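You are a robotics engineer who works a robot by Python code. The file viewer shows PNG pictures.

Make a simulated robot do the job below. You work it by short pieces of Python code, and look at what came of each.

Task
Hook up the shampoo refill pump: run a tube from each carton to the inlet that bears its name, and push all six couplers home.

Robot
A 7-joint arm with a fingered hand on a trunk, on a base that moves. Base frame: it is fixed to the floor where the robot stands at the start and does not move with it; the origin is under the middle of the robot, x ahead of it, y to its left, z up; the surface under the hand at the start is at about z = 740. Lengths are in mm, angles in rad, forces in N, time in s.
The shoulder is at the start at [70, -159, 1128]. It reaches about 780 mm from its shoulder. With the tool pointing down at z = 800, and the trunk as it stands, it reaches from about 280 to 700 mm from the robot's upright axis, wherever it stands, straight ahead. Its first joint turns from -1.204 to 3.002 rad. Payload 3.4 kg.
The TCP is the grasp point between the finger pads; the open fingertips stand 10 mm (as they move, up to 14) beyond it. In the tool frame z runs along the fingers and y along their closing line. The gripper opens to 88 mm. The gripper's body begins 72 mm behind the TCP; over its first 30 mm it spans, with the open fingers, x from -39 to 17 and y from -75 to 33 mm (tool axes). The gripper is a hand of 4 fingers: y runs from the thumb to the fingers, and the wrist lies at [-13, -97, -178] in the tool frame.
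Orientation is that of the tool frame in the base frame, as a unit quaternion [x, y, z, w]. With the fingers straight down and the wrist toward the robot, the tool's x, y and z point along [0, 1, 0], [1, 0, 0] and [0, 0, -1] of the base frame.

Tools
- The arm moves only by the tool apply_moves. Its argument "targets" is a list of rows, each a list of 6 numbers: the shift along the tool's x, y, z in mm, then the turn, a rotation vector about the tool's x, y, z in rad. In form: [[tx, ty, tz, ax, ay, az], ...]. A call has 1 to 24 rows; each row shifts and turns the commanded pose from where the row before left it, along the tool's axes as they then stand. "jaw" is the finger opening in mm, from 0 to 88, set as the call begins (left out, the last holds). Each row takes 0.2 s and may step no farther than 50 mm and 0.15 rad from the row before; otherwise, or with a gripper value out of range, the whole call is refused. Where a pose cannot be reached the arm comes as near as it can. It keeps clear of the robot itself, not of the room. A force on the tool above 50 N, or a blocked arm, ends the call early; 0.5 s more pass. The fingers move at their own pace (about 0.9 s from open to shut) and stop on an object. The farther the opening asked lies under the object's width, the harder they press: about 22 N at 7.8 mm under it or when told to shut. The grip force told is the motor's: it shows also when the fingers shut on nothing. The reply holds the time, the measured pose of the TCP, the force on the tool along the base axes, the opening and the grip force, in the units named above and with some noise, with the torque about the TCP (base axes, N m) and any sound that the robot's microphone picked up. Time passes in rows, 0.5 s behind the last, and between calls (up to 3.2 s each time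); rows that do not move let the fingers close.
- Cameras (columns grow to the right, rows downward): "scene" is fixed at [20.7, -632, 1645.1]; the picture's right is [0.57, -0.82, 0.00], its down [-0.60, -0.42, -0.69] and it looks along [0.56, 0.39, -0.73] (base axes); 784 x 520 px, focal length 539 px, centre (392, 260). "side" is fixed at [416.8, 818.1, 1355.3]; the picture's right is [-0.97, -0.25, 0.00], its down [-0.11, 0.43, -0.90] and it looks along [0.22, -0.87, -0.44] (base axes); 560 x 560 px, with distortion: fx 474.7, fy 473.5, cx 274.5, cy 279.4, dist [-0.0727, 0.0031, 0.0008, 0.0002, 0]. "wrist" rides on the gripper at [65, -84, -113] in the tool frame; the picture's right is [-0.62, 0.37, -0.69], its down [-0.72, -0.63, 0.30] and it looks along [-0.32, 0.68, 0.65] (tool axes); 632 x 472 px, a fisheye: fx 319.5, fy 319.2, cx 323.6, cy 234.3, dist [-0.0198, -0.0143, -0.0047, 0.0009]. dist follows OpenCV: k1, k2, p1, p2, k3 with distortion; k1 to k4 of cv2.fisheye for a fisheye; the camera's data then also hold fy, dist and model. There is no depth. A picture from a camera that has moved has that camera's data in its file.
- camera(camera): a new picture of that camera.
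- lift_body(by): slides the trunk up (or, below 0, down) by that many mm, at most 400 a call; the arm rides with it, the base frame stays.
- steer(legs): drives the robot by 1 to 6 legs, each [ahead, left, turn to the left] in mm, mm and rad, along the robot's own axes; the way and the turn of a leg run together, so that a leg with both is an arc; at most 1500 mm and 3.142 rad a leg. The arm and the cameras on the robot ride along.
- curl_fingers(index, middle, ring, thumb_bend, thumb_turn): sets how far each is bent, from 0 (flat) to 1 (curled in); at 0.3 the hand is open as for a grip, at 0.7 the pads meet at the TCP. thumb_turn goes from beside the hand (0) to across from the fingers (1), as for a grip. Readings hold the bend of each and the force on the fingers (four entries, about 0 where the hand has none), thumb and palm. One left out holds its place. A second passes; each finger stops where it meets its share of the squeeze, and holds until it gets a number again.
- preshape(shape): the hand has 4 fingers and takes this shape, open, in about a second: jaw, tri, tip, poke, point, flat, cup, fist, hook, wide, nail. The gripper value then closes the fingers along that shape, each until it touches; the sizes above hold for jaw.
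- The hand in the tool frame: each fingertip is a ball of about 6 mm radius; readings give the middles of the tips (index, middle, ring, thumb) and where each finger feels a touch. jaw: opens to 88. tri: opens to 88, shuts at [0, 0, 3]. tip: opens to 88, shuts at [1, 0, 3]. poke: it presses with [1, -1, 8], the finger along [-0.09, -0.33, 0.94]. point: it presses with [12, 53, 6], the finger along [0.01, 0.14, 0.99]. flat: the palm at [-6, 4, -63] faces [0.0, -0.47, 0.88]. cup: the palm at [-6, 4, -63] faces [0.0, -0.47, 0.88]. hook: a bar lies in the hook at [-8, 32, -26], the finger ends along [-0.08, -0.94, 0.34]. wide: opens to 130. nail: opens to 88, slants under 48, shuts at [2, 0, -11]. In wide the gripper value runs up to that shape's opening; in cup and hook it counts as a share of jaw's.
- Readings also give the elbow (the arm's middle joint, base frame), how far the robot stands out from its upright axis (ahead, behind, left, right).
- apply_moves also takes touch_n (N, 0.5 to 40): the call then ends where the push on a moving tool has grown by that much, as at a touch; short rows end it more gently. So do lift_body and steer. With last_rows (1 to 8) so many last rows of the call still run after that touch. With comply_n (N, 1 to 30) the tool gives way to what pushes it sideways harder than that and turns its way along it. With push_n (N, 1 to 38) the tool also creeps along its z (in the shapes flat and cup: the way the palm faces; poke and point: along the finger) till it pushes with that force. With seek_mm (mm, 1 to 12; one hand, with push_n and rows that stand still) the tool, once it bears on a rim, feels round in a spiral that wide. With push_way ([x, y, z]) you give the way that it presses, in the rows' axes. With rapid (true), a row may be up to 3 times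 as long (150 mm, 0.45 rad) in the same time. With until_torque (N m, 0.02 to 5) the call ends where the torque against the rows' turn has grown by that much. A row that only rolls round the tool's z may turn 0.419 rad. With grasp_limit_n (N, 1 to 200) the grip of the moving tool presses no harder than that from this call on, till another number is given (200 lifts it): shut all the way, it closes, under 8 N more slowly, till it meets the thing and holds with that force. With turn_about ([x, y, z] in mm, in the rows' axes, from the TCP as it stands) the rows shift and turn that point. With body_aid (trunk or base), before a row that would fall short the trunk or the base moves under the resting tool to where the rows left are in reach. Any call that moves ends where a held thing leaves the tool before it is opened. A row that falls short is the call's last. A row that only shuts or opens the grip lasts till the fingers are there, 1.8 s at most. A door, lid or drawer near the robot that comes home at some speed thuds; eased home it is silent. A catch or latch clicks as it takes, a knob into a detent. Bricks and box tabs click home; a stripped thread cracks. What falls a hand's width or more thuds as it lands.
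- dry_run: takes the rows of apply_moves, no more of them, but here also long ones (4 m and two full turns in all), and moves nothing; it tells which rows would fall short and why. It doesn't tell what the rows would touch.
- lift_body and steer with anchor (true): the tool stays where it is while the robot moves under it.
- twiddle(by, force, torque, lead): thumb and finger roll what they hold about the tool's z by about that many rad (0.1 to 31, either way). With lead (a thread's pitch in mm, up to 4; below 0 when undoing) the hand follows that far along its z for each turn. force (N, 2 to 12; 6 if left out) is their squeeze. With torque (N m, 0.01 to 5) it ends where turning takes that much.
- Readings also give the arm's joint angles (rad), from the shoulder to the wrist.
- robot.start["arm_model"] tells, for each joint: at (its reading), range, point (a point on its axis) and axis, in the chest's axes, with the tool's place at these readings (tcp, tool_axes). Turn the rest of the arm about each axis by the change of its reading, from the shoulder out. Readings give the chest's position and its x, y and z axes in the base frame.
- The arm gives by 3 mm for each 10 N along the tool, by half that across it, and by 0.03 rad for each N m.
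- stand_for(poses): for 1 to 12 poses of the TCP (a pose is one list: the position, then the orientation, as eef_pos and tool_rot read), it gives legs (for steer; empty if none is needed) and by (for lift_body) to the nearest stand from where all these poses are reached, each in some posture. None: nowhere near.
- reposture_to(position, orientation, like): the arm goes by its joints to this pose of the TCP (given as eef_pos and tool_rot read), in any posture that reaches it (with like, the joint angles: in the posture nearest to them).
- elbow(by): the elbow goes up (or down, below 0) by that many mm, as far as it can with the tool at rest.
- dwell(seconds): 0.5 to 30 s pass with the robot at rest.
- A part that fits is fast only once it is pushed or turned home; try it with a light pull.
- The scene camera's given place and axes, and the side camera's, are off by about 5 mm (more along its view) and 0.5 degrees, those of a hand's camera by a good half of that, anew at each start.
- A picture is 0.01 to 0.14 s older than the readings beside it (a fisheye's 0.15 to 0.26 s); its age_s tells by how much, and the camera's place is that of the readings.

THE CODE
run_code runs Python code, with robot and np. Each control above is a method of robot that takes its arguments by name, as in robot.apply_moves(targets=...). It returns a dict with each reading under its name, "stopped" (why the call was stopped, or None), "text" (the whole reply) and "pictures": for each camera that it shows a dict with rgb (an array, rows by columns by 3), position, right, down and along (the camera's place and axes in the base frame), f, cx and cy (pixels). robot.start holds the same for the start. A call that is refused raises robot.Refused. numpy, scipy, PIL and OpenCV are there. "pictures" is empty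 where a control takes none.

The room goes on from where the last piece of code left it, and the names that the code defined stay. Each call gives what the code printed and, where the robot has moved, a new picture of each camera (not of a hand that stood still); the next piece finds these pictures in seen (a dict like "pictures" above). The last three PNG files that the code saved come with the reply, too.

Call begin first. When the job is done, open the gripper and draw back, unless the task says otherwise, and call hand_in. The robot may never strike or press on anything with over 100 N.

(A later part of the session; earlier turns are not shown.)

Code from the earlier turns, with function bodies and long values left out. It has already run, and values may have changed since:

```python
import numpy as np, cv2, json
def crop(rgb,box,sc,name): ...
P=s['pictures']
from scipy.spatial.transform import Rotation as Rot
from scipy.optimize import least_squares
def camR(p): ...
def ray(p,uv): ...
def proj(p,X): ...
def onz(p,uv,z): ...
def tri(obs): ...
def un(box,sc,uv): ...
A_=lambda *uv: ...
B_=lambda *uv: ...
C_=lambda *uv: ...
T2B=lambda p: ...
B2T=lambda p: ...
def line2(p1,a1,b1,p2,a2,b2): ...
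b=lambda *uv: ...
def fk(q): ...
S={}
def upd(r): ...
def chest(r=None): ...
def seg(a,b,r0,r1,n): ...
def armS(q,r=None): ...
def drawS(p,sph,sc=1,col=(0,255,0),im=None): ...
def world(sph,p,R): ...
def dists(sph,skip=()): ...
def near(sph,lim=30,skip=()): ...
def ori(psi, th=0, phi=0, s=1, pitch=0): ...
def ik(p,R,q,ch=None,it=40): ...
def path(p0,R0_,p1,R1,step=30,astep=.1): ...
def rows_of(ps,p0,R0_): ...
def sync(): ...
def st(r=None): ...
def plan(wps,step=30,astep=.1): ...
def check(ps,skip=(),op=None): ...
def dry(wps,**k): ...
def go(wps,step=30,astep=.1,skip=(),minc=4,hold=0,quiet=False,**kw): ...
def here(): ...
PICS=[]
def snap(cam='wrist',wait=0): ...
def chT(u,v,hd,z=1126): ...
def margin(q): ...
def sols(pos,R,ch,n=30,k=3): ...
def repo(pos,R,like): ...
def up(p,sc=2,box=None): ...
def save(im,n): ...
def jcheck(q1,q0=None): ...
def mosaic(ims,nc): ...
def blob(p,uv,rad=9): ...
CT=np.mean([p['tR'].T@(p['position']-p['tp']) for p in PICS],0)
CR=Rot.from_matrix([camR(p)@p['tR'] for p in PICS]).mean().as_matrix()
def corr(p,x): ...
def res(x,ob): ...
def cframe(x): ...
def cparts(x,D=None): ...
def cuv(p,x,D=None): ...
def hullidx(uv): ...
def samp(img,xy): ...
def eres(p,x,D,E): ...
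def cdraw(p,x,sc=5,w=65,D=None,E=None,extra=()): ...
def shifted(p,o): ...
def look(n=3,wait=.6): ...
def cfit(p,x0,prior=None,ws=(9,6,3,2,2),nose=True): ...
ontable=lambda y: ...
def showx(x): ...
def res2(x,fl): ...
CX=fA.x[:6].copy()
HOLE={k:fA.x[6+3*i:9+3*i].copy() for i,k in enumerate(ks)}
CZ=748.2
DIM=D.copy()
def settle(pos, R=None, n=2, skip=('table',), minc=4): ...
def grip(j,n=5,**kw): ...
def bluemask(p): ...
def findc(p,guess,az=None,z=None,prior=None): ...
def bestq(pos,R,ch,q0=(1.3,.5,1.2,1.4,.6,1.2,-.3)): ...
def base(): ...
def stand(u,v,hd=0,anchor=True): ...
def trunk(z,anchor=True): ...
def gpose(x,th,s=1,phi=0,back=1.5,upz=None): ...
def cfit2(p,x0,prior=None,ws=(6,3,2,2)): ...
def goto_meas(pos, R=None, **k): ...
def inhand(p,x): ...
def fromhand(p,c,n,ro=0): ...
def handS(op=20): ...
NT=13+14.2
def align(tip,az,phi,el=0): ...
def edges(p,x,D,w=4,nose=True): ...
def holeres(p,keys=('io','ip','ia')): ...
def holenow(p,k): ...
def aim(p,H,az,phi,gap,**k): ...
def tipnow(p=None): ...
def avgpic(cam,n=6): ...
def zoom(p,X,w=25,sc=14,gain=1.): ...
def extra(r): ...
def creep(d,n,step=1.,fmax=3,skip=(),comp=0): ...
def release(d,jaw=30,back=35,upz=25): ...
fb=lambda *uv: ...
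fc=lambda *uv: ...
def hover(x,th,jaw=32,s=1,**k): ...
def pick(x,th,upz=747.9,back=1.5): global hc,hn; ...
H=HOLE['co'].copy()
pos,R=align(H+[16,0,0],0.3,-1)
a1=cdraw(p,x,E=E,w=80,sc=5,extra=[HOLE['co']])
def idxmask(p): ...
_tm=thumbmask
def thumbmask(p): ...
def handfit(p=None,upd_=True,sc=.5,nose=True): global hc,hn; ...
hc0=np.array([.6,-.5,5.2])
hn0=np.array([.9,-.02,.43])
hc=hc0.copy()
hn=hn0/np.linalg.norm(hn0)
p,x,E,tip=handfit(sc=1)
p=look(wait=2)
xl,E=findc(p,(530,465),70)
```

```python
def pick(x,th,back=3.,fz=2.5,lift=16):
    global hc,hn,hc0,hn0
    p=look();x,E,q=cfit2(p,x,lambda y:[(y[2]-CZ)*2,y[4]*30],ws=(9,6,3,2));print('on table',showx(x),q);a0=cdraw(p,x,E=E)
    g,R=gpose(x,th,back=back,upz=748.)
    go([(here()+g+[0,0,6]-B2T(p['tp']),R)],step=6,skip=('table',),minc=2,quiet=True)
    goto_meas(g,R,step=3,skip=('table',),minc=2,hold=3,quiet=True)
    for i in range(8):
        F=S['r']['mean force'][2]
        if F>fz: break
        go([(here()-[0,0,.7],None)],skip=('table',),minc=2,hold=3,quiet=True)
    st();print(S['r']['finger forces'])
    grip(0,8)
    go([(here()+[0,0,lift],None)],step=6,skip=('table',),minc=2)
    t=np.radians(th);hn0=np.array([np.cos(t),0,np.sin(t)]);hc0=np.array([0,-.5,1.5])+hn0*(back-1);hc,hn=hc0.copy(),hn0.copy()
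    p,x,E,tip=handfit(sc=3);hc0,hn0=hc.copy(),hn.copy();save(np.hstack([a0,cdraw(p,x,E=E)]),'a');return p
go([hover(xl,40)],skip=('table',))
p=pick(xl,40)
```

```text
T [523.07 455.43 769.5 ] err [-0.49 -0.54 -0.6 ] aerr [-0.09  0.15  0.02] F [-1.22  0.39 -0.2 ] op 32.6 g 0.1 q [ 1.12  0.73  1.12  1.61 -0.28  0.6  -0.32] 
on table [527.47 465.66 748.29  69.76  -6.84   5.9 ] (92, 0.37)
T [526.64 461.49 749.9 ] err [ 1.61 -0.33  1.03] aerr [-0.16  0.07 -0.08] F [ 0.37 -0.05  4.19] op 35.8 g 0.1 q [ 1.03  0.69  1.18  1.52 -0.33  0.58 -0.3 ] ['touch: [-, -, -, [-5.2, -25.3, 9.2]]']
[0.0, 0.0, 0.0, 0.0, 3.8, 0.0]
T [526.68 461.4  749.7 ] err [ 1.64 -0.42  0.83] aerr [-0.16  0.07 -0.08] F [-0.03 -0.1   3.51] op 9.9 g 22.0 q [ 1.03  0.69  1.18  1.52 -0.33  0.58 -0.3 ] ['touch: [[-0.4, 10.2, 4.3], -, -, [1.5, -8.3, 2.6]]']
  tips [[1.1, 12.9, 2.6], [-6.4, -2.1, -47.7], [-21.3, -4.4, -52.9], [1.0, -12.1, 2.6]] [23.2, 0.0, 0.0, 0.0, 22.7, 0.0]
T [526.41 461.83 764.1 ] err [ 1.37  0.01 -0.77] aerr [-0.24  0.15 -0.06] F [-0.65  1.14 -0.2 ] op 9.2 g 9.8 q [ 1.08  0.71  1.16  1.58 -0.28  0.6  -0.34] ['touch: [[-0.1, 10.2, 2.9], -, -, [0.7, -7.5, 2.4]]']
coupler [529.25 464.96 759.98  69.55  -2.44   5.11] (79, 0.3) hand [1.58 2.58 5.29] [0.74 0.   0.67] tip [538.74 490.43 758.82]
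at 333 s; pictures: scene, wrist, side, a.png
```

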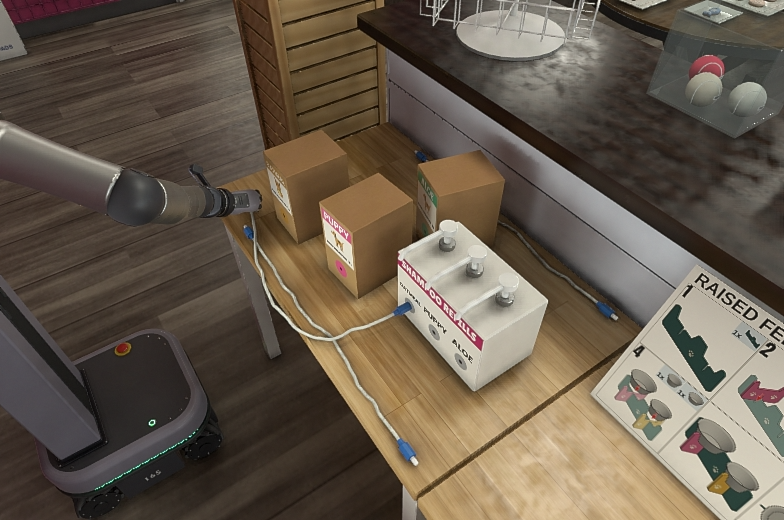

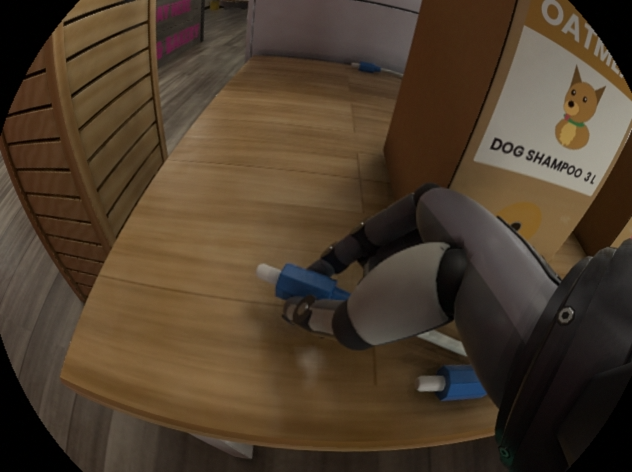

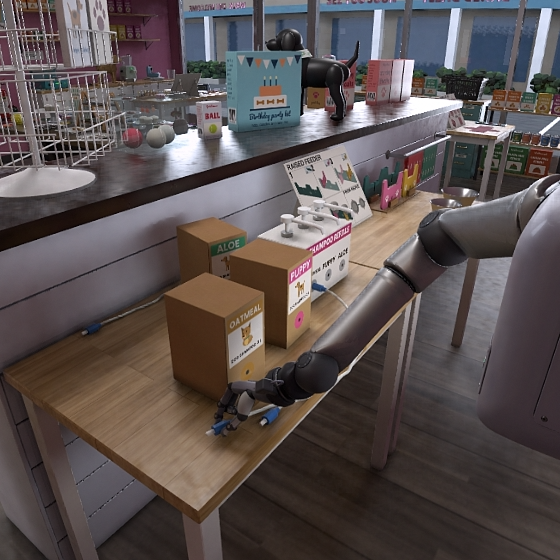

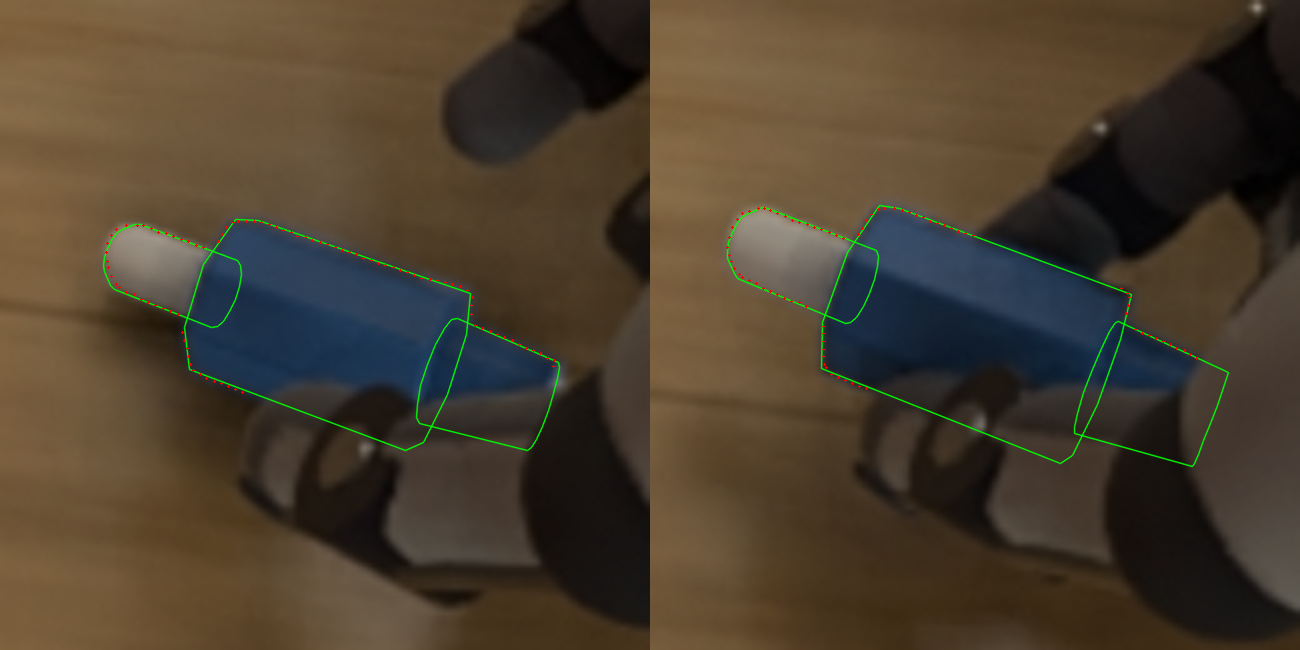

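```python
import re
def touches(r):
    l=[a for a in r['text'].split('\n') if a.startswith('touch')]
    if not l: return None
    t=eval(re.sub(r'-(?=[,\]])','None',l[0].split(':')[1]));return t
def touchmid(n=4):
    o=[]
    for _ in range(n):
        t=touches(upd(robot.dwell(seconds=.5)))
        if t and t[0] and t[3]: o.append([t[0],t[3]])
    o=np.mean(o,0);return o
def handfit(p=None,upd_=True,sc=2.,nose=True,nt=3):
    global hc,hn
    tm=touchmid(nt);p=p or look(wait=0);my=tm[:,1].mean()
    def pr(y):
        c,n=inhand(p,y);return np.r_[(c-hc0)[[0,2]]/sc,(c[1]-my)/.15,(c[1]-my)/.15,(c[1]-my)/.15,(n[1]-0)/.03]
    out=[]
    for ro in (0,15,30):
        x,E,q=cfit(p,fromhand(p,hc,hn,np.radians(ro)),pr,ws=(6,3,2,2),nose=nose);out.append((q[1]-q[0]*.002,x,E,q))
    _,x,E,q=min(out,key=lambda a:a[0]);c,n=inhand(p,x)
    if upd_: hc,hn=c,n
    tip=x[:3]+cframe(x)[1]*NT
    print('coupler',showx(x),q,'hand',c,n,'pitch',round(np.degrees(np.arctan2(n[2],n[0])),1),'tip',tip,'touch',tm.ravel());return p,x,E,tip
hc0=np.array([2.6,1.3,3.5])
p,x,E,tip=handfit();hc0=hc.copy()
go([align((540,485,800),65,0),align((535,420,805),30,0),align((535,375,798),10,0),align(HOLE['co']-[25,0,0],0.3,0)],step=14,astep=.08)
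p,x,E,tip=handfit();H=holenow(p,'co');print('hole',H,'d',H-tip);save(cdraw(p,x,E=E,w=100,sc=6,extra=[HOLE['co']]),'a')
```

```text
coupler [527.86 464.88 761.71  69.12  -2.95   7.03] (75, 0.34) hand [2.32 1.31 3.52] [0.73 0.01 0.68] pitch 42.9 tip [537.54 490.26 760.31] touch [-0.17 10.37  4.07  1.1  -7.77  2.9 ]
T [508.68 343.2  787.9 ] err [-0.11  0.59 -3.29] aerr [-0.19  0.2  -0.07] F [-0.9  -0.45  0.  ] op 9.6 g 9.2 q [0.9  0.66 1.42 1.67 0.11 1.63 0.05] ['touch: [[-0.2, 9.2, 4.0], -, -, [0.7, -8.7, 2.9]]']
coupler [513.73 343.22 786.15   2.47   6.54   9.99] (58, 0.34) hand [1.91 0.65 3.51] [ 0.81 -0.03  0.59] pitch 36.2 tip [540.73 344.38 789.25] touch [ 0.83  9.57  2.87  0.03 -8.27  2.77]
hole [564.79 341.65 789.89] d [24.07 -2.73  0.65]
at 340 s; pictures: scene, wrist, side, a.png
```

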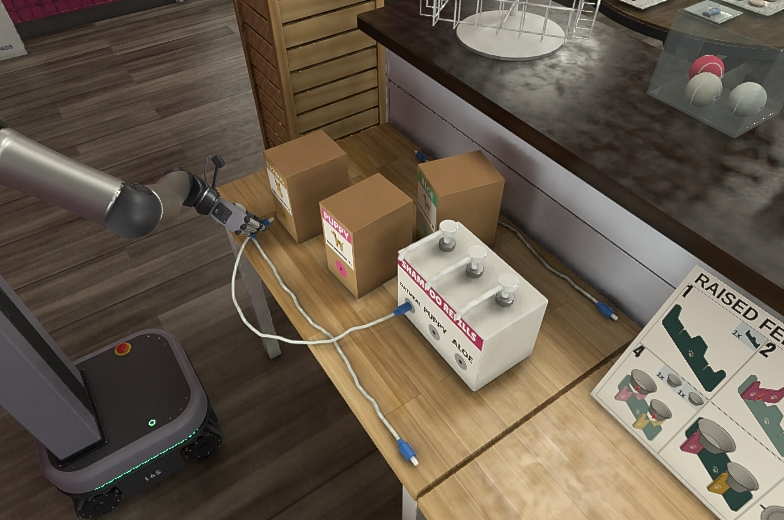

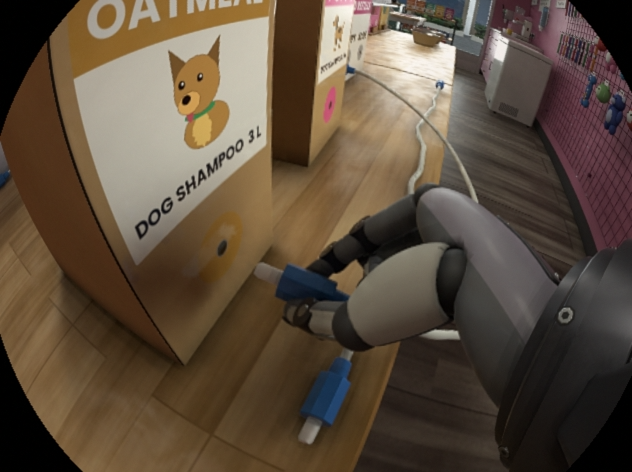

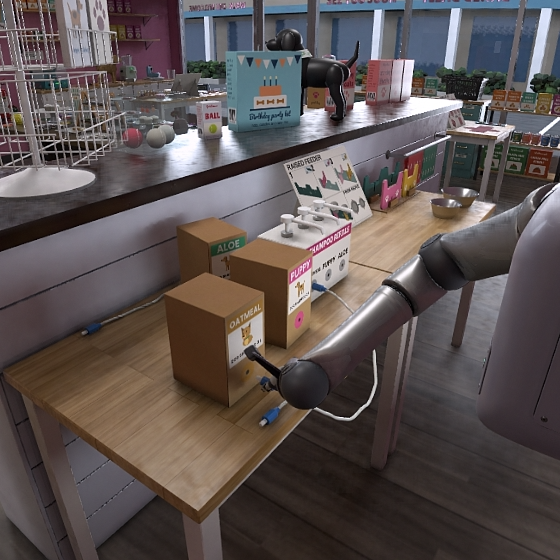

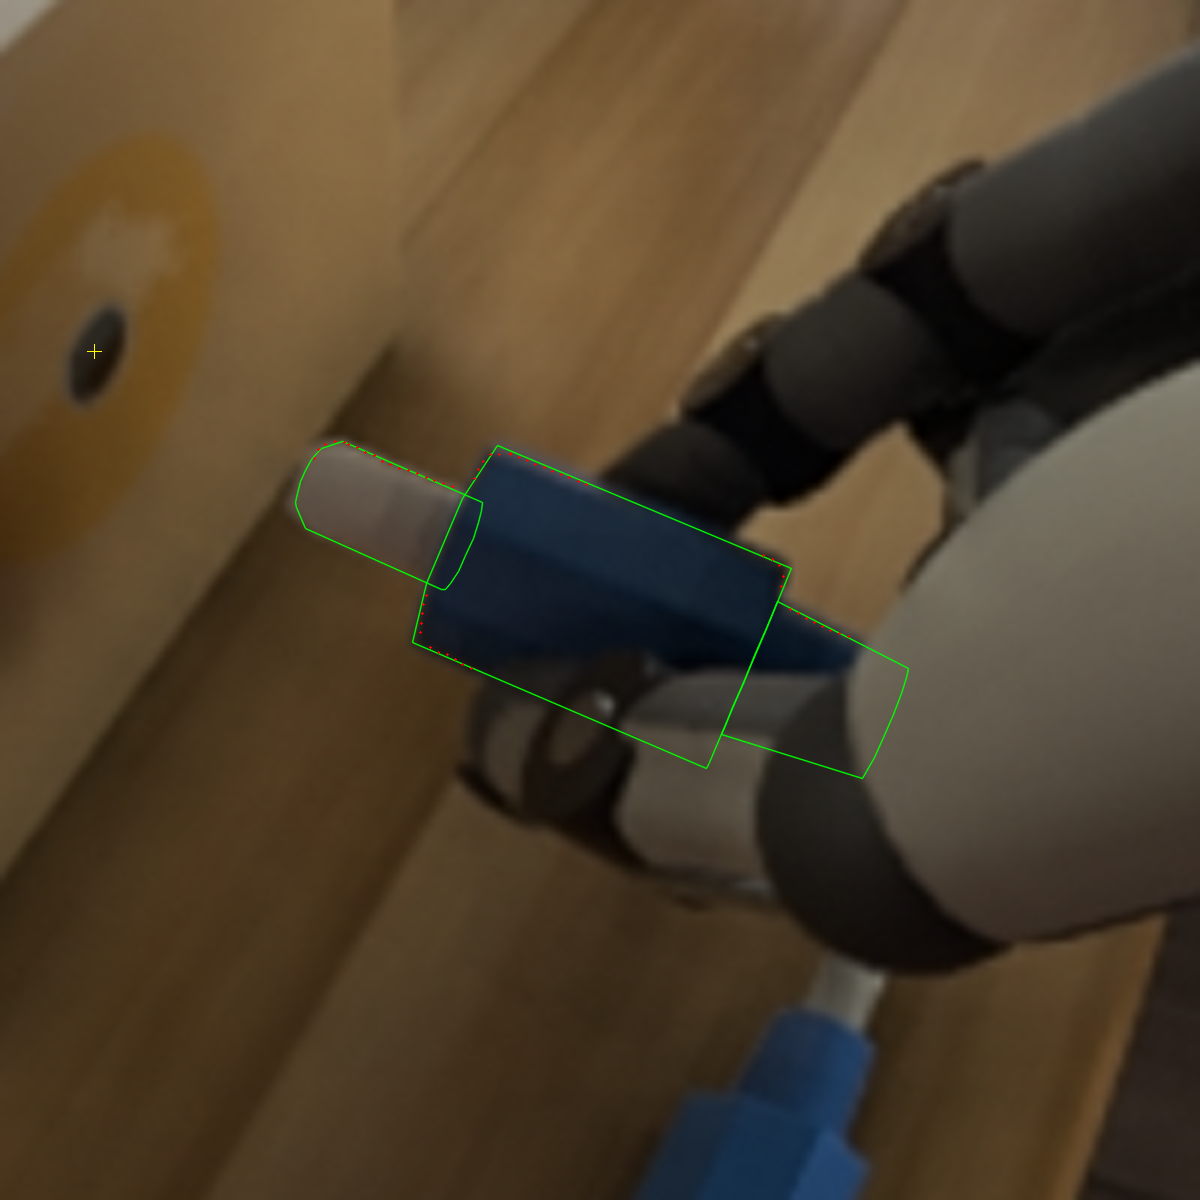

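```python
HOLE['co']=np.array([564.9,341.5,790.1])
aim(p,H,0.3,0,9)
p,x,E,tip=handfit();H=holenow(p,'co');print('hole',H,'d',H-tip);a1=cdraw(p,x,E=E,w=80,sc=5,extra=[HOLE['co']])
aim(p,H,0.3,0,1.5,hold=1)
creep((1,0,0),9,1.2,4,comp=.15)
p=look();save(np.hstack([a1,cdraw(p,fromhand(p,hc,hn),w=80,extra=[HOLE['co']])]),'a')
```

```text
T [523.47 342.29 792.8 ] err [-0.38  1.3  -2.56] aerr [-0.1  -0.12 -0.26] F [-0.36  0.4  -0.8 ] op 11.0 g 10.7 q [ 0.95  0.63  1.47  1.61  0.26  1.63 -0.06] ['touch: [[1.4, 8.9, 2.7], -, -, [1.3, -8.6, 3.5]]']
coupler [527.92 342.68 793.69  -4.75  -2.51   1.45] (53, 0.34) hand [2.78 0.11 2.06] [0.78 0.06 0.63] pitch 39.0 tip [555.   340.44 792.49] touch [ 0.93  9.1   3.2   1.13 -8.9   3.03]
hole [566.08 342.38 790.  ] d [11.08  1.94 -2.5 ]
T [532.64 340.11 790.  ] err [-0.67 -0.12 -1.52] aerr [-0.02  0.35 -0.05] F [-0.41 -0.05  0.1 ] op 10.1 g 9.7 q [ 0.96  0.65  1.43  1.6   0.19  1.54 -0.07] ['touch: [[0.5, 9.9, 4.0], -, -, [1.7, -8.4, 3.0]]']
0 tip [565.85 341.25 790.93] F [-0.46  0.02 -0.34] g 10.1 [-0.4, 12.6, 3.5] [2.9, -11.8, 2.7] []
1 tip [565.87 340.08 790.93] F [-2.17 -0.01 -0.53] g 21.8 [-0.4, 12.0, 3.0] [1.6, -11.1, 3.1] []
2 tip [566.17 340.33 790.98] F [-3.6 -0.4 -1. ] g 22.2 [-0.4, 12.0, 3.0] [1.6, -11.1, 3.1] []
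3 tip [566.31 339.96 789.38] F [-4.66 -1.35 -1.23] g 21.9 [-0.4, 12.0, 3.0] [1.6, -11.1, 3.1] []
at 348 s; pictures: scene, wrist, side, a.png
```

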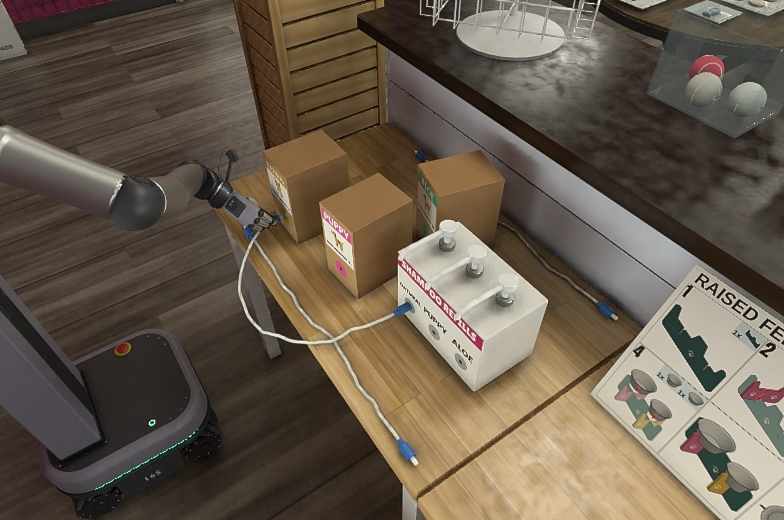

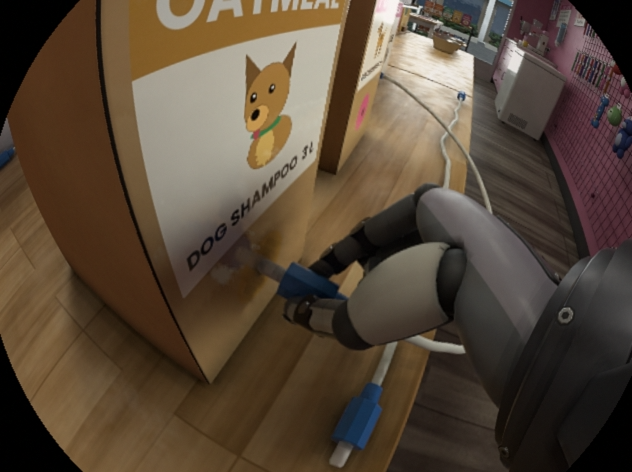

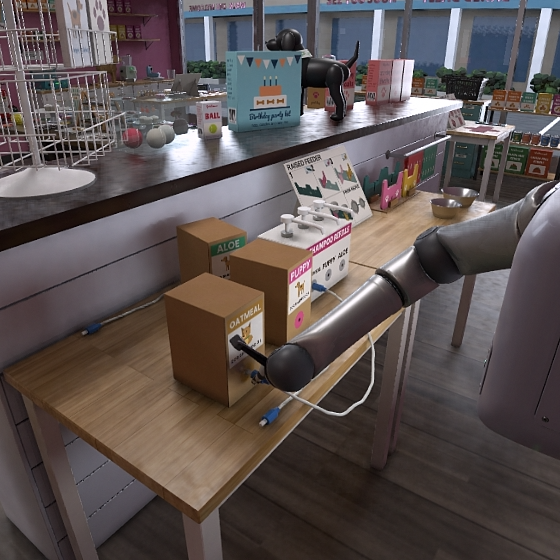

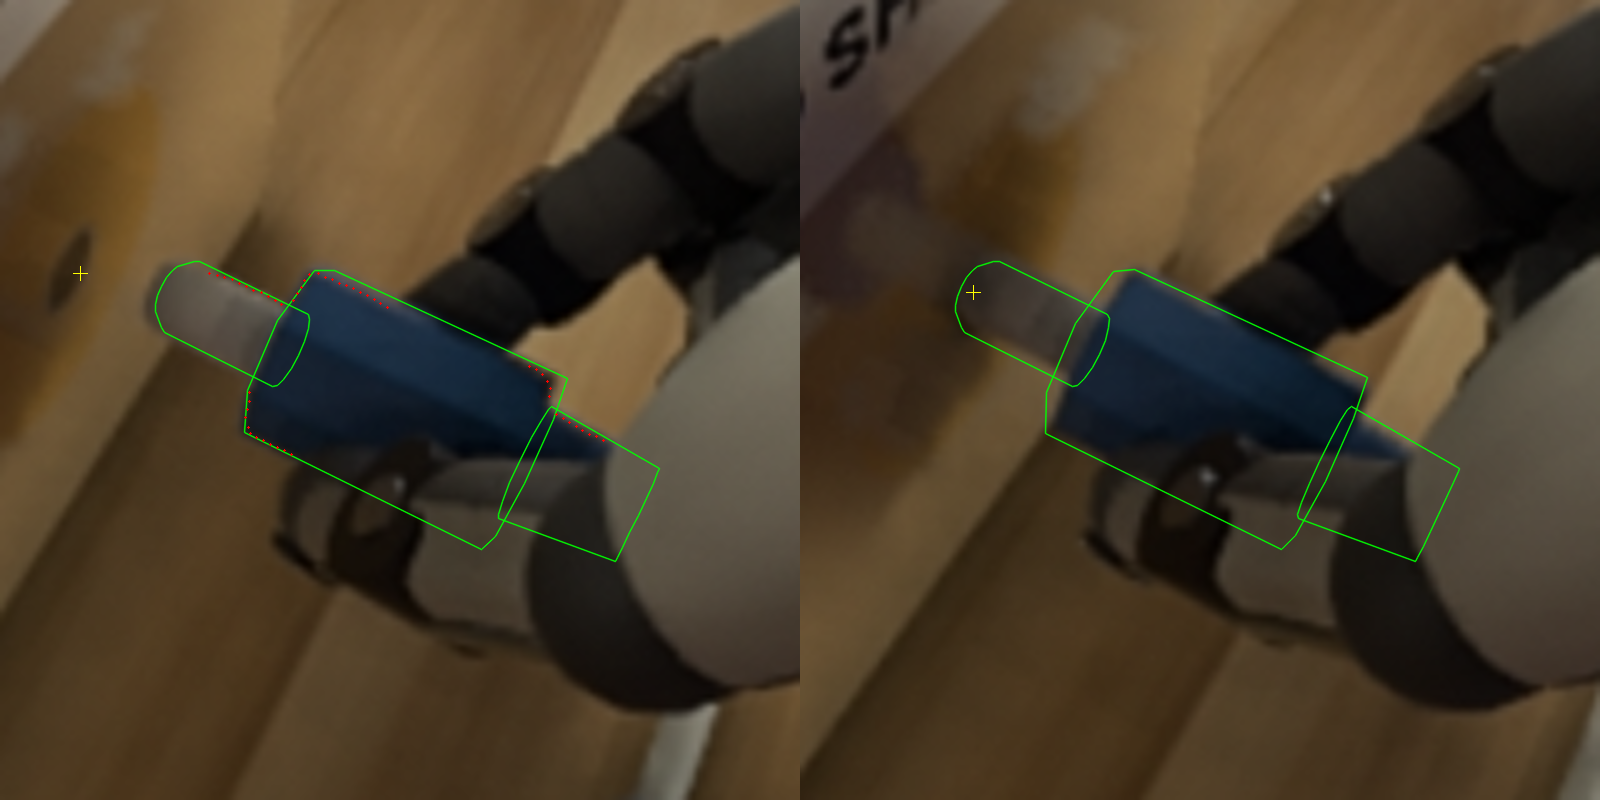

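```python
sc_=avgpic('scene');sd_=avgpic('side')
save(mosaic([zoom(P['scene'],HOLE['co'],18,18,1.5),zoom(sc_,HOLE['co'],18,18,1.5),zoom(P['side'],HOLE['co'],18,18,1.5),zoom(sd_,HOLE['co'],18,18,1.5)],2),'a')
save(zoom(p,HOLE['co'],55,10,2.6),'b')
ps=[robot.camera(camera='wrist')['pictures']['wrist'] for _ in range(4)];print([a['position'] for a in ps])
```

```text
[array([628.2, 214.4, 919.5]), array([628.2, 214.4, 919.5]), array([628.2, 214.4, 919.5]), array([628.2, 214.4, 919.5])]
at 348 s; pictures: a.png, b.png
```

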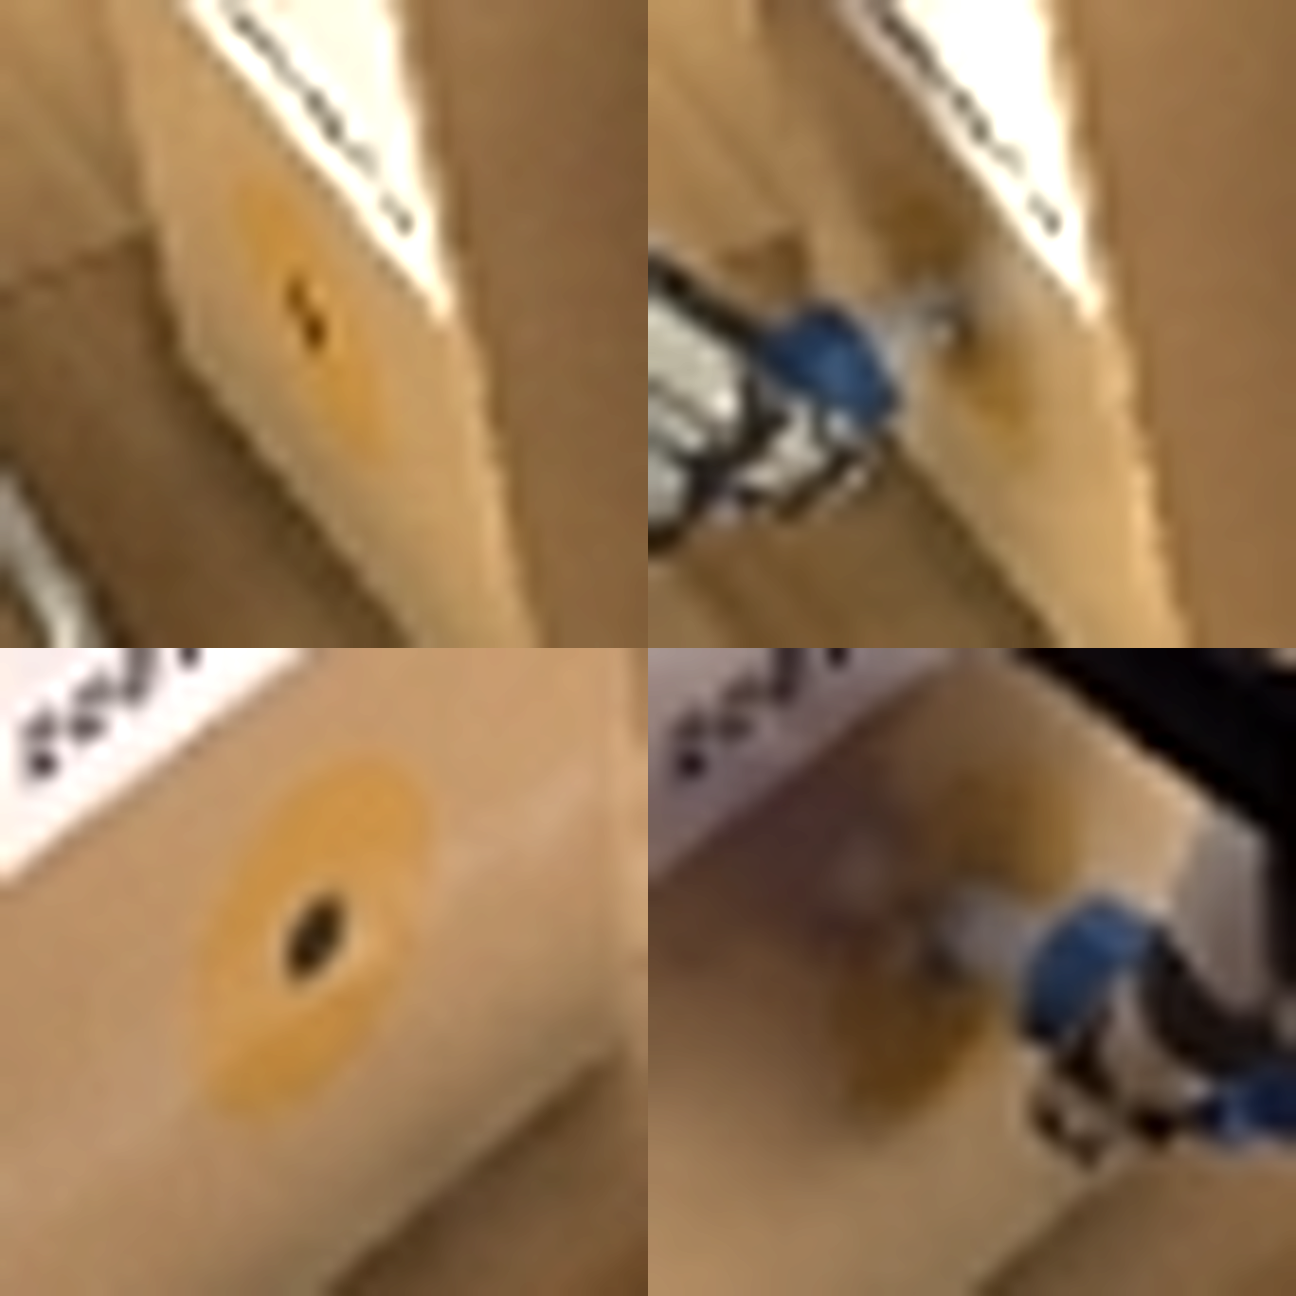

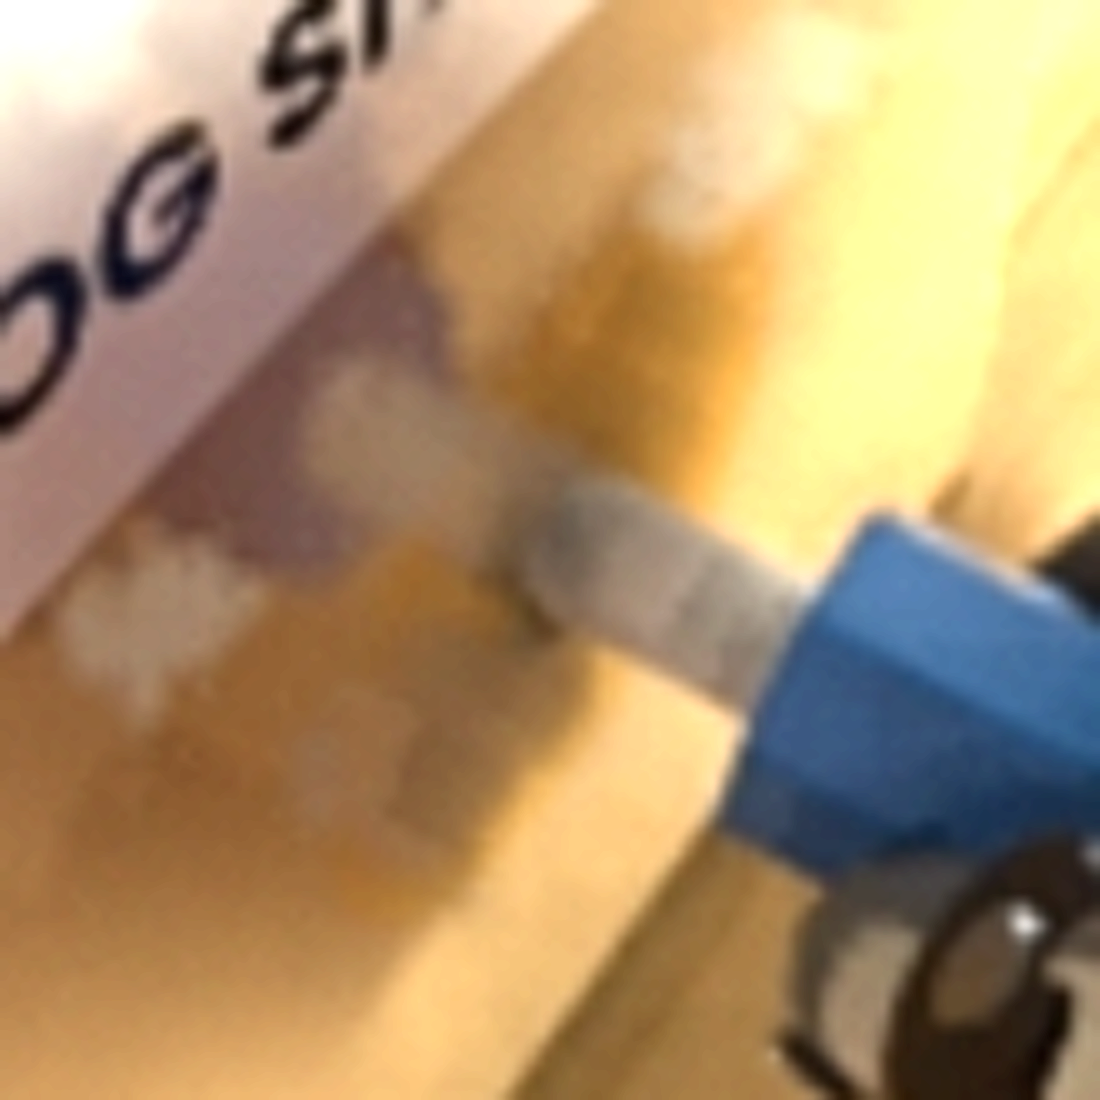

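```python
def look(n=3,wait=.5):
    ps=[]
    for i in range(n):
        if wait or i: upd(robot.dwell(seconds=max(wait,.5) if i==0 else .5))
        ps.append(robot.camera(camera='wrist')['pictures']['wrist'])
    p=dict(ps[-1]);p['position']=np.mean([a['position'] for a in ps],0)
    R=Rot.from_matrix([camR(a) for a in ps]).mean().as_matrix();p['right'],p['down'],p['along']=R
    p['rgb']=np.mean([a['rgb'] for a in ps],0).round().astype(np.uint8)
    p['tR']=R.T@CR;p['tp']=p['position']-p['tR']@CT;p['id']=len(PICS);p['tips']=np.array(S['r']['fingertips']);PICS.append(p)
    return corr(p,CX)
go([(here()+[-3.5,0,0],None)],hold=1)
go([(here()+[0,1.2,-1.4],None)],hold=1)
creep((1,0,0),8,1.2,5,comp=.15)
def views(Hp,gain=2.4):
    p=look(1);sc_=avgpic('scene',1);sd_=avgpic('side',1)
    save(np.hstack([zoom(p,Hp,45,7,gain),zoom(sc_,Hp,15,21,1.5),zoom(sd_,Hp,15,21,1.5)]),'a');return p
p=views(HOLE['co'])
```

```text
T [534.73 339.94 790.6 ] err [ 0.13 -0.23 -0.64] aerr [ 0.05  0.21 -0.17] F [-0.41 -0.05  0.2 ] op 10.1 g 9.8 q [ 0.96  0.65  1.43  1.6   0.2   1.54 -0.07] ['touch: [[1.9, 8.7, 3.0], -, -, [2.3, -8.1, 2.4]]']
T [534.39 340.56 789.4 ] err [-0.22 -0.81 -0.44] aerr [ 0.05  0.21 -0.17] F [-0.96 -0.58 -0.6 ] op 10.7 g 10.2 q [ 0.96  0.64  1.43  1.59  0.2   1.54 -0.07] ['touch: [[0.0, 9.5, 3.1], -, -, [1.5, -7.7, 3.3]]']
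0 tip [565.56 340.47 789.43] F [-1.56 -0.49 -0.24] g 10.2 [-0.3, 11.3, 3.1] [1.2, -12.0, 2.9] []
1 tip [567.04 340.02 788.58] F [-3.67 -1.3  -0.62] g 21.8 [-0.2, 12.1, 3.3] [0.0, -12.2, 2.5] []
2 tip [567.24 339.78 788.3 ] F [-4.37 -1.17 -1.37] g 21.9 [-0.2, 12.1, 3.3] [0.0, -12.2, 2.5] []
3 tip [567.95 341.01 787.1 ] F [-6.23 -1.07 -1.59] g 22.3 [-0.2, 12.1, 3.3] [0.0, -12.2, 2.5] []
at 354 s; pictures: scene, wrist, side, a.png
```

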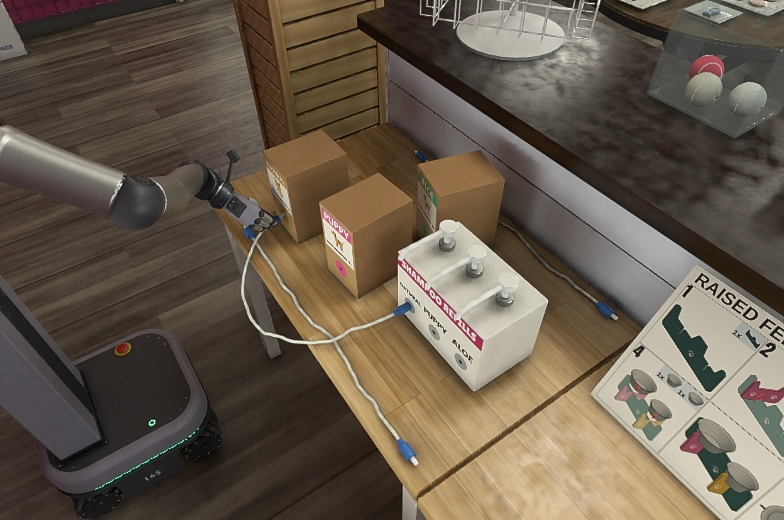

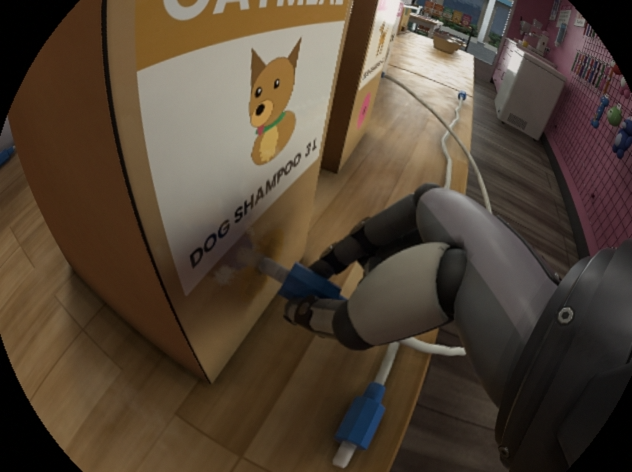

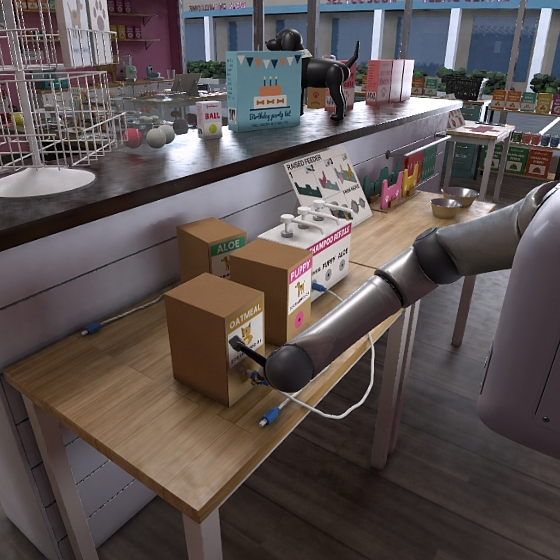

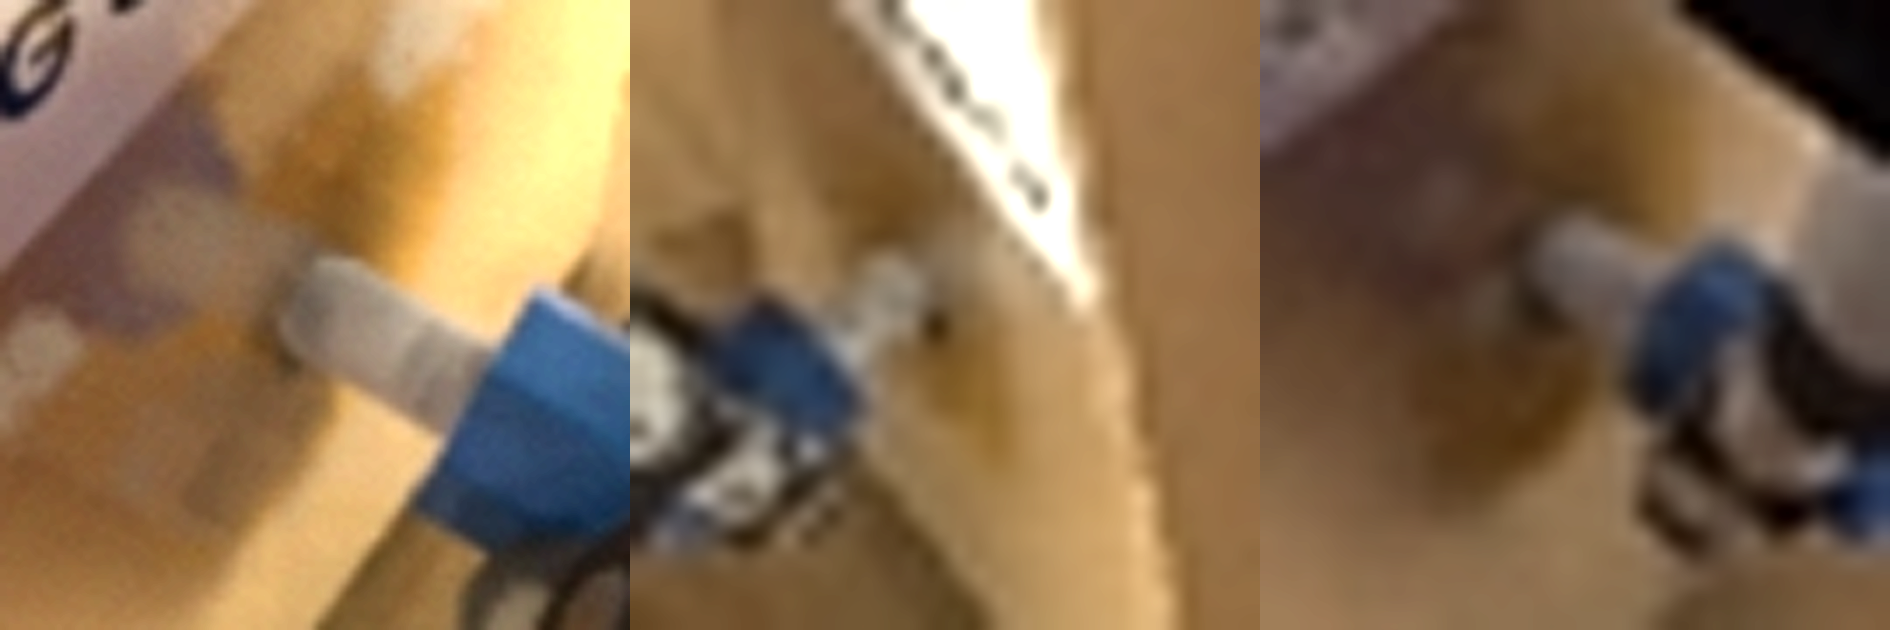

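```python
go([(here()+[-16,0,1],None)],hold=1)
LIN=((np.arange(256)/255.)**2.2)
def feat(p):
    if 'ft' not in p:
        L=LIN[p['rgb']];p['ft']=np.dstack([L[...,2]-.22*L[...,0],L[...,0],L[...,2]])
    return p['ft']
def edges(p,x,D,w=4,nose=True):
    img=feat(p);uv=cuv(p,x,D);hs=[hullidx(a) for a in uv];out=[];tm=thumbmask(p)
    polys=[a[h].astype(np.float32) for a,h in zip(uv,hs)]
    ts=np.arange(-w-2.5,w+2.51,.25)
    for k in range(3 if nose else 2):
        h=hs[k];cen=uv[k].mean(0)
        for i,j in zip(h,np.roll(h,-1)):
            A,B=uv[k][i],uv[k][j];L=np.linalg.norm(B-A)
            if L<.8: continue
            nn=np.array([B[1]-A[1],A[0]-B[0]])/L
            if nn@(A-cen)<0: nn=-nn
            m=max(1,int(L/1.5));tt=np.array([-nn[1],nn[0]])
            for t in (np.arange(m)+.5)/m:
                P_=A+(B-A)*t
                if len(tm) and (np.linalg.norm(tm[:,:2]-P_,axis=1)<tm[:,2]).any(): continue
                if any(cv2.pointPolygonTest(polys[o],tuple(map(float,P_)),True)>-2.5 for o in range(3) if o!=k): continue
                c=sum(samp(img,P_+ts[:,None]*nn+s*tt) for s in (-.5,.5))/2;ci,co=c[:-20],c[20:]
                g=c[7:-13,0]-c[13:-7,0]
                ri=ci[:,2]/(ci[:,1]+1e-3);ro=co[:,2]/(co[:,1]+1e-3)
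                ok=((ri>1.5) if k<2 else (ri>.5)&(ri<1.5))&(ro<.42)&(co[:,0]<.35*ci[:,0])
                g=g*ok
                if g.max()<.003: continue
                b=g.argmax()
                if b==0 or b==len(g)-1: continue
                gg=c[7:-13,0]-c[13:-7,0];sl=slice(max(0,b-5),b+6);ww=np.maximum(gg[sl]-.5*gg[sl].max(),0);d=(ts[10:-10][sl]*ww).sum()/ww.sum()
                out.append((k,i,j,P_+d*nn,nn))
    return out
x0=np.array([522.24,-161.15,748,np.radians(-90.84),0,0]);ids=(4,8,11,12,14,15,16,17,20,21,25)
CP=[corr(p,CX) for p in PICS];off=np.zeros((len(ids),2));D=DIM.copy();x_=x0
for w in (4,2,2):
    Es=[edges(shifted(CP[i],off[n]),x_,D,w) for n,i in enumerate(ids)]
    def rr(y): return np.concatenate([eres(shifted(CP[i],y[13+2*n:15+2*n]),y[:6],y[6:13],Es[n]) for n,i in enumerate(ids)]+[y[13:]*.4,(y[10:11]-12)*20])
    f=least_squares(rr,np.r_[x_,D,off.ravel()],loss='soft_l1',f_scale=.5);x_,D,off=f.x[:6],f.x[6:13],f.x[13:].reshape(-1,2)
print(showx(x_),D,np.std(f.fun));DIM=D.copy();NT=DIM[1]/2+DIM[6]
for n,i in enumerate(ids):
    x,E,q=cfit2(shifted(CP[i],off[n]),x_,ws=(3,2,2));print(i,showx(x)-showx(x_),q)
```

```text
T [524.27 340.46 789.5 ] err [ 0.86 -0.47 -1.01] aerr [ 0.2  -0.27 -0.28] F [-0.33 -0.55  0.2 ] op 11.4 g 9.5 q [ 0.94  0.67  1.44  1.64  0.17  1.56 -0.05] ['touch: [[0.9, 8.7, 2.9], -, -, [2.9, -9.4, 3.7]]']
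[ 521.95 -161.35  748.49  -90.86   -0.88    0.38] [17.43 25.26  6.11  5.02 12.    3.85 14.19] 0.4189146031819726
4 [-1.48  0.69  2.82  0.24 -0.4   7.01] (107, 0.25)
8 [-0.32 -0.22 -1.37  0.31  2.15 -8.95] (108, 0.33)
11 [ -0.41   0.5    1.34   0.11  -1.02 -10.72] (99, 0.24)
12 [-0.47  0.79  1.37  0.28 -0.58 -0.04] (104, 0.24)
14 [-0.31  0.24  0.39 -0.13  0.05 -0.14] (141, 0.28)
15 [-0.47 -0.46  1.2  -0.55  1.97 -7.27] (162, 0.29)
16 [-0.44  0.27  0.83  0.42 -1.4  -0.55] (120, 0.43)
17 [-0.69  0.4   1.25 -0.32  0.18  8.5 ] (163, 0.3)
20 [ 0.96 -0.81 -1.75 -0.2   0.08 -0.41] (82, 0.27)
21 [ 1.18 -2.57 -7.   -0.56  2.65 -6.49] (91, 0.14)
25 [-0.4   0.46  1.09  0.7  -1.67  2.86] (97, 0.37)
at 355 s; pictures: scene, wrist, side
```

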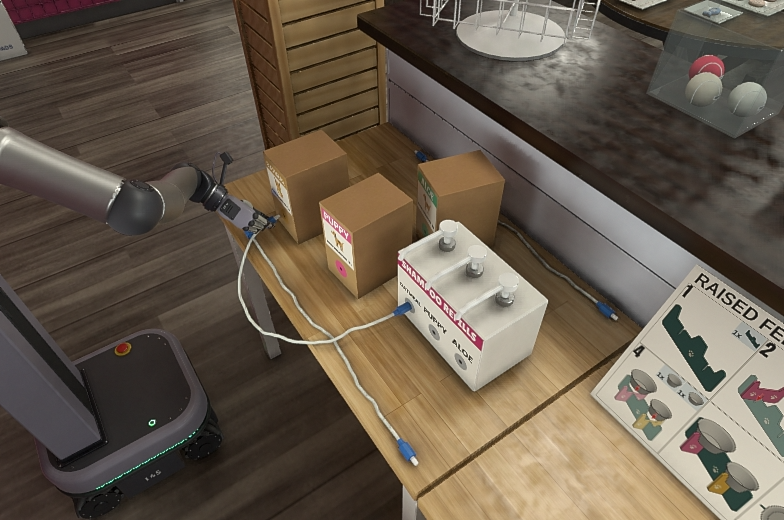

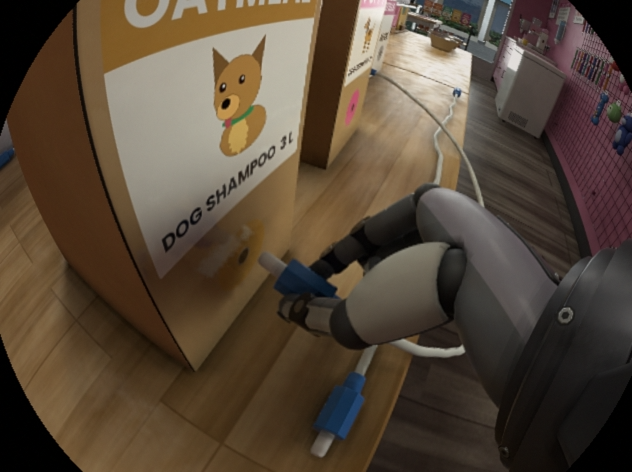

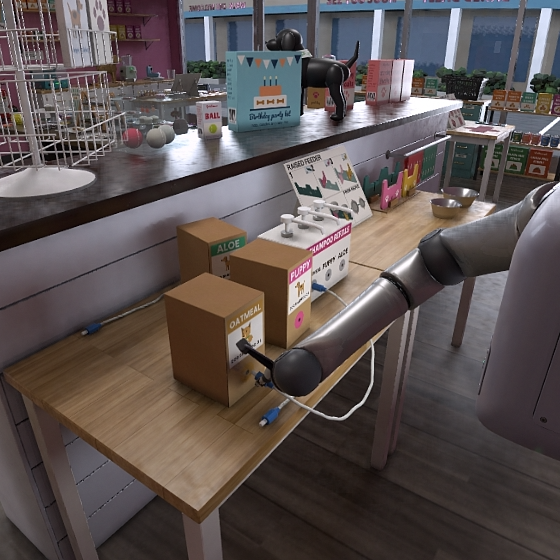

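```python
def setfeat(gm,kk):
    global LIN,KK,GM
    GM=gm;LIN=((np.arange(256)/255.)**gm);KK=kk**gm
def feat(p):
    if p.get('fk')!=(GM,KK):
        L=LIN[p['rgb']];L2=(p['rgb']/255.)**2.2;p['ft']=np.dstack([L[...,2]-KK*L[...,0],L2[...,0],L2[...,2]]);p['fk']=(GM,KK)
    return p['ft']
for gm,kk in ((1,.5),(1,.8),(.6,.5),(1.5,.5)):
    setfeat(gm,kk);off=np.zeros((len(ids),2));D=DIM.copy();x_=x0
    for w in (4,2,2):
        Es=[edges(shifted(CP[i],off[n]),x_,D,w) for n,i in enumerate(ids)]
        f=least_squares(rr,np.r_[x_,D,off.ravel()],loss='soft_l1',f_scale=.5);x_,D,off=f.x[:6],f.x[6:13],f.x[13:].reshape(-1,2)
    D0=DIM.copy();DIM=D
    er=[showx(cfit2(shifted(CP[i],off[n]),x_,ws=(3,2,2))[0])-showx(x_) for n,i in enumerate(ids)];DIM=D0
    print(gm,kk,showx(x_),D,round(np.std(f.fun),3),sum(map(len,Es)),'single-view rms',np.sqrt(np.mean(np.square(er),0)))
```

```text
1 0.5 [ 522.12 -161.31  748.24  -90.83   -0.53    0.2 ] [17.67 25.58  6.17  5.13 12.01  4.04 14.22] 0.298 1297 single-view rms [0.43 0.57 1.45 0.18 0.44 3.8 ]
1 0.8 [ 522.24 -161.25  748.02  -90.85   -0.4     0.17] [17.63 25.71  6.1   5.05 12.    4.08 14.28] 0.257 1307 single-view rms [0.31 0.4  1.08 0.18 0.44 3.54]
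0.6 0.5 [ 522.1  -161.37  748.18  -90.77   -0.45    0.28] [17.74 25.66  6.2   5.12 12.01  4.14 14.3 ] 0.29 1304 single-view rms [0.33 0.38 0.92 0.22 0.46 4.08]
1.5 0.5 [ 522.12 -161.29  748.16  -90.88   -0.66    0.25] [17.6  25.52  6.15  5.1  12.    3.96 14.18] 0.349 1285 single-view rms [0.61 0.78 1.95 0.22 0.67 4.03]
at 355 s; pictures: none, as the robot has not moved
```

```python
setfeat(1,.8);DIM=np.array([17.63,25.71,6.1,5.05,12,4.08,14.28]);NT=DIM[1]/2+DIM[6]
hc0=np.array([2.,.3,3.]);hc=hc0.copy();hn=np.array([.92,0,.39])
p,x,E,tip=handfit();a1=cdraw(p,x,E=E,w=63,sc=5,extra=[HOLE['co']])
def fixcam(cam,key,ref=None):
    q=avgpic(cam,1);r0=ref or P[cam];uv=proj(r0,T2B(HOLE[key]))
    g=cv2.GaussianBlur(r0['rgb'].astype(float).max(2),(0,0),.6);x_,y_=uv.round().astype(int);s=g[y_-5:y_+6,x_-5:x_+6]
    j,i=np.unravel_index(s.argmin(),s.shape);s=g[y_-5+j-3:y_-5+j+4,x_-5+i-3:x_-5+i+4];w=np.maximum((np.median(s)+s.min())/2+5-s,0);yy,xx=np.mgrid[-3:4,-3:4]
    c=np.array([x_-5+i+(w*xx).sum()/w.sum(),y_-5+j+(w*yy).sum()/w.sum()]);return shifted(q,c-uv)
def overlay3(x,key):
    o=[]
    for cam in ('scene','side'):
        q=fixcam(cam,key);q['rgb']=np.clip(q['rgb']*1.5,0,255).astype(np.uint8);o.append(cdraw(q,x,sc=15,w=21,extra=[HOLE[key]]))
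    return o
save(np.hstack([a1]+overlay3(x,'co')),'a')
```

```text
coupler [526.94 342.55 789.89   3.86  18.35   8.85] (77, 0.42) hand [ 3.49 -0.01  2.11] [ 0.94 -0.01  0.35] pitch 20.7 tip [552.63 344.29 798.44] touch [ 0.73  8.93  3.1   3.03 -8.97  3.4 ]
at 361 s; pictures: scene, wrist, side, a.png
```

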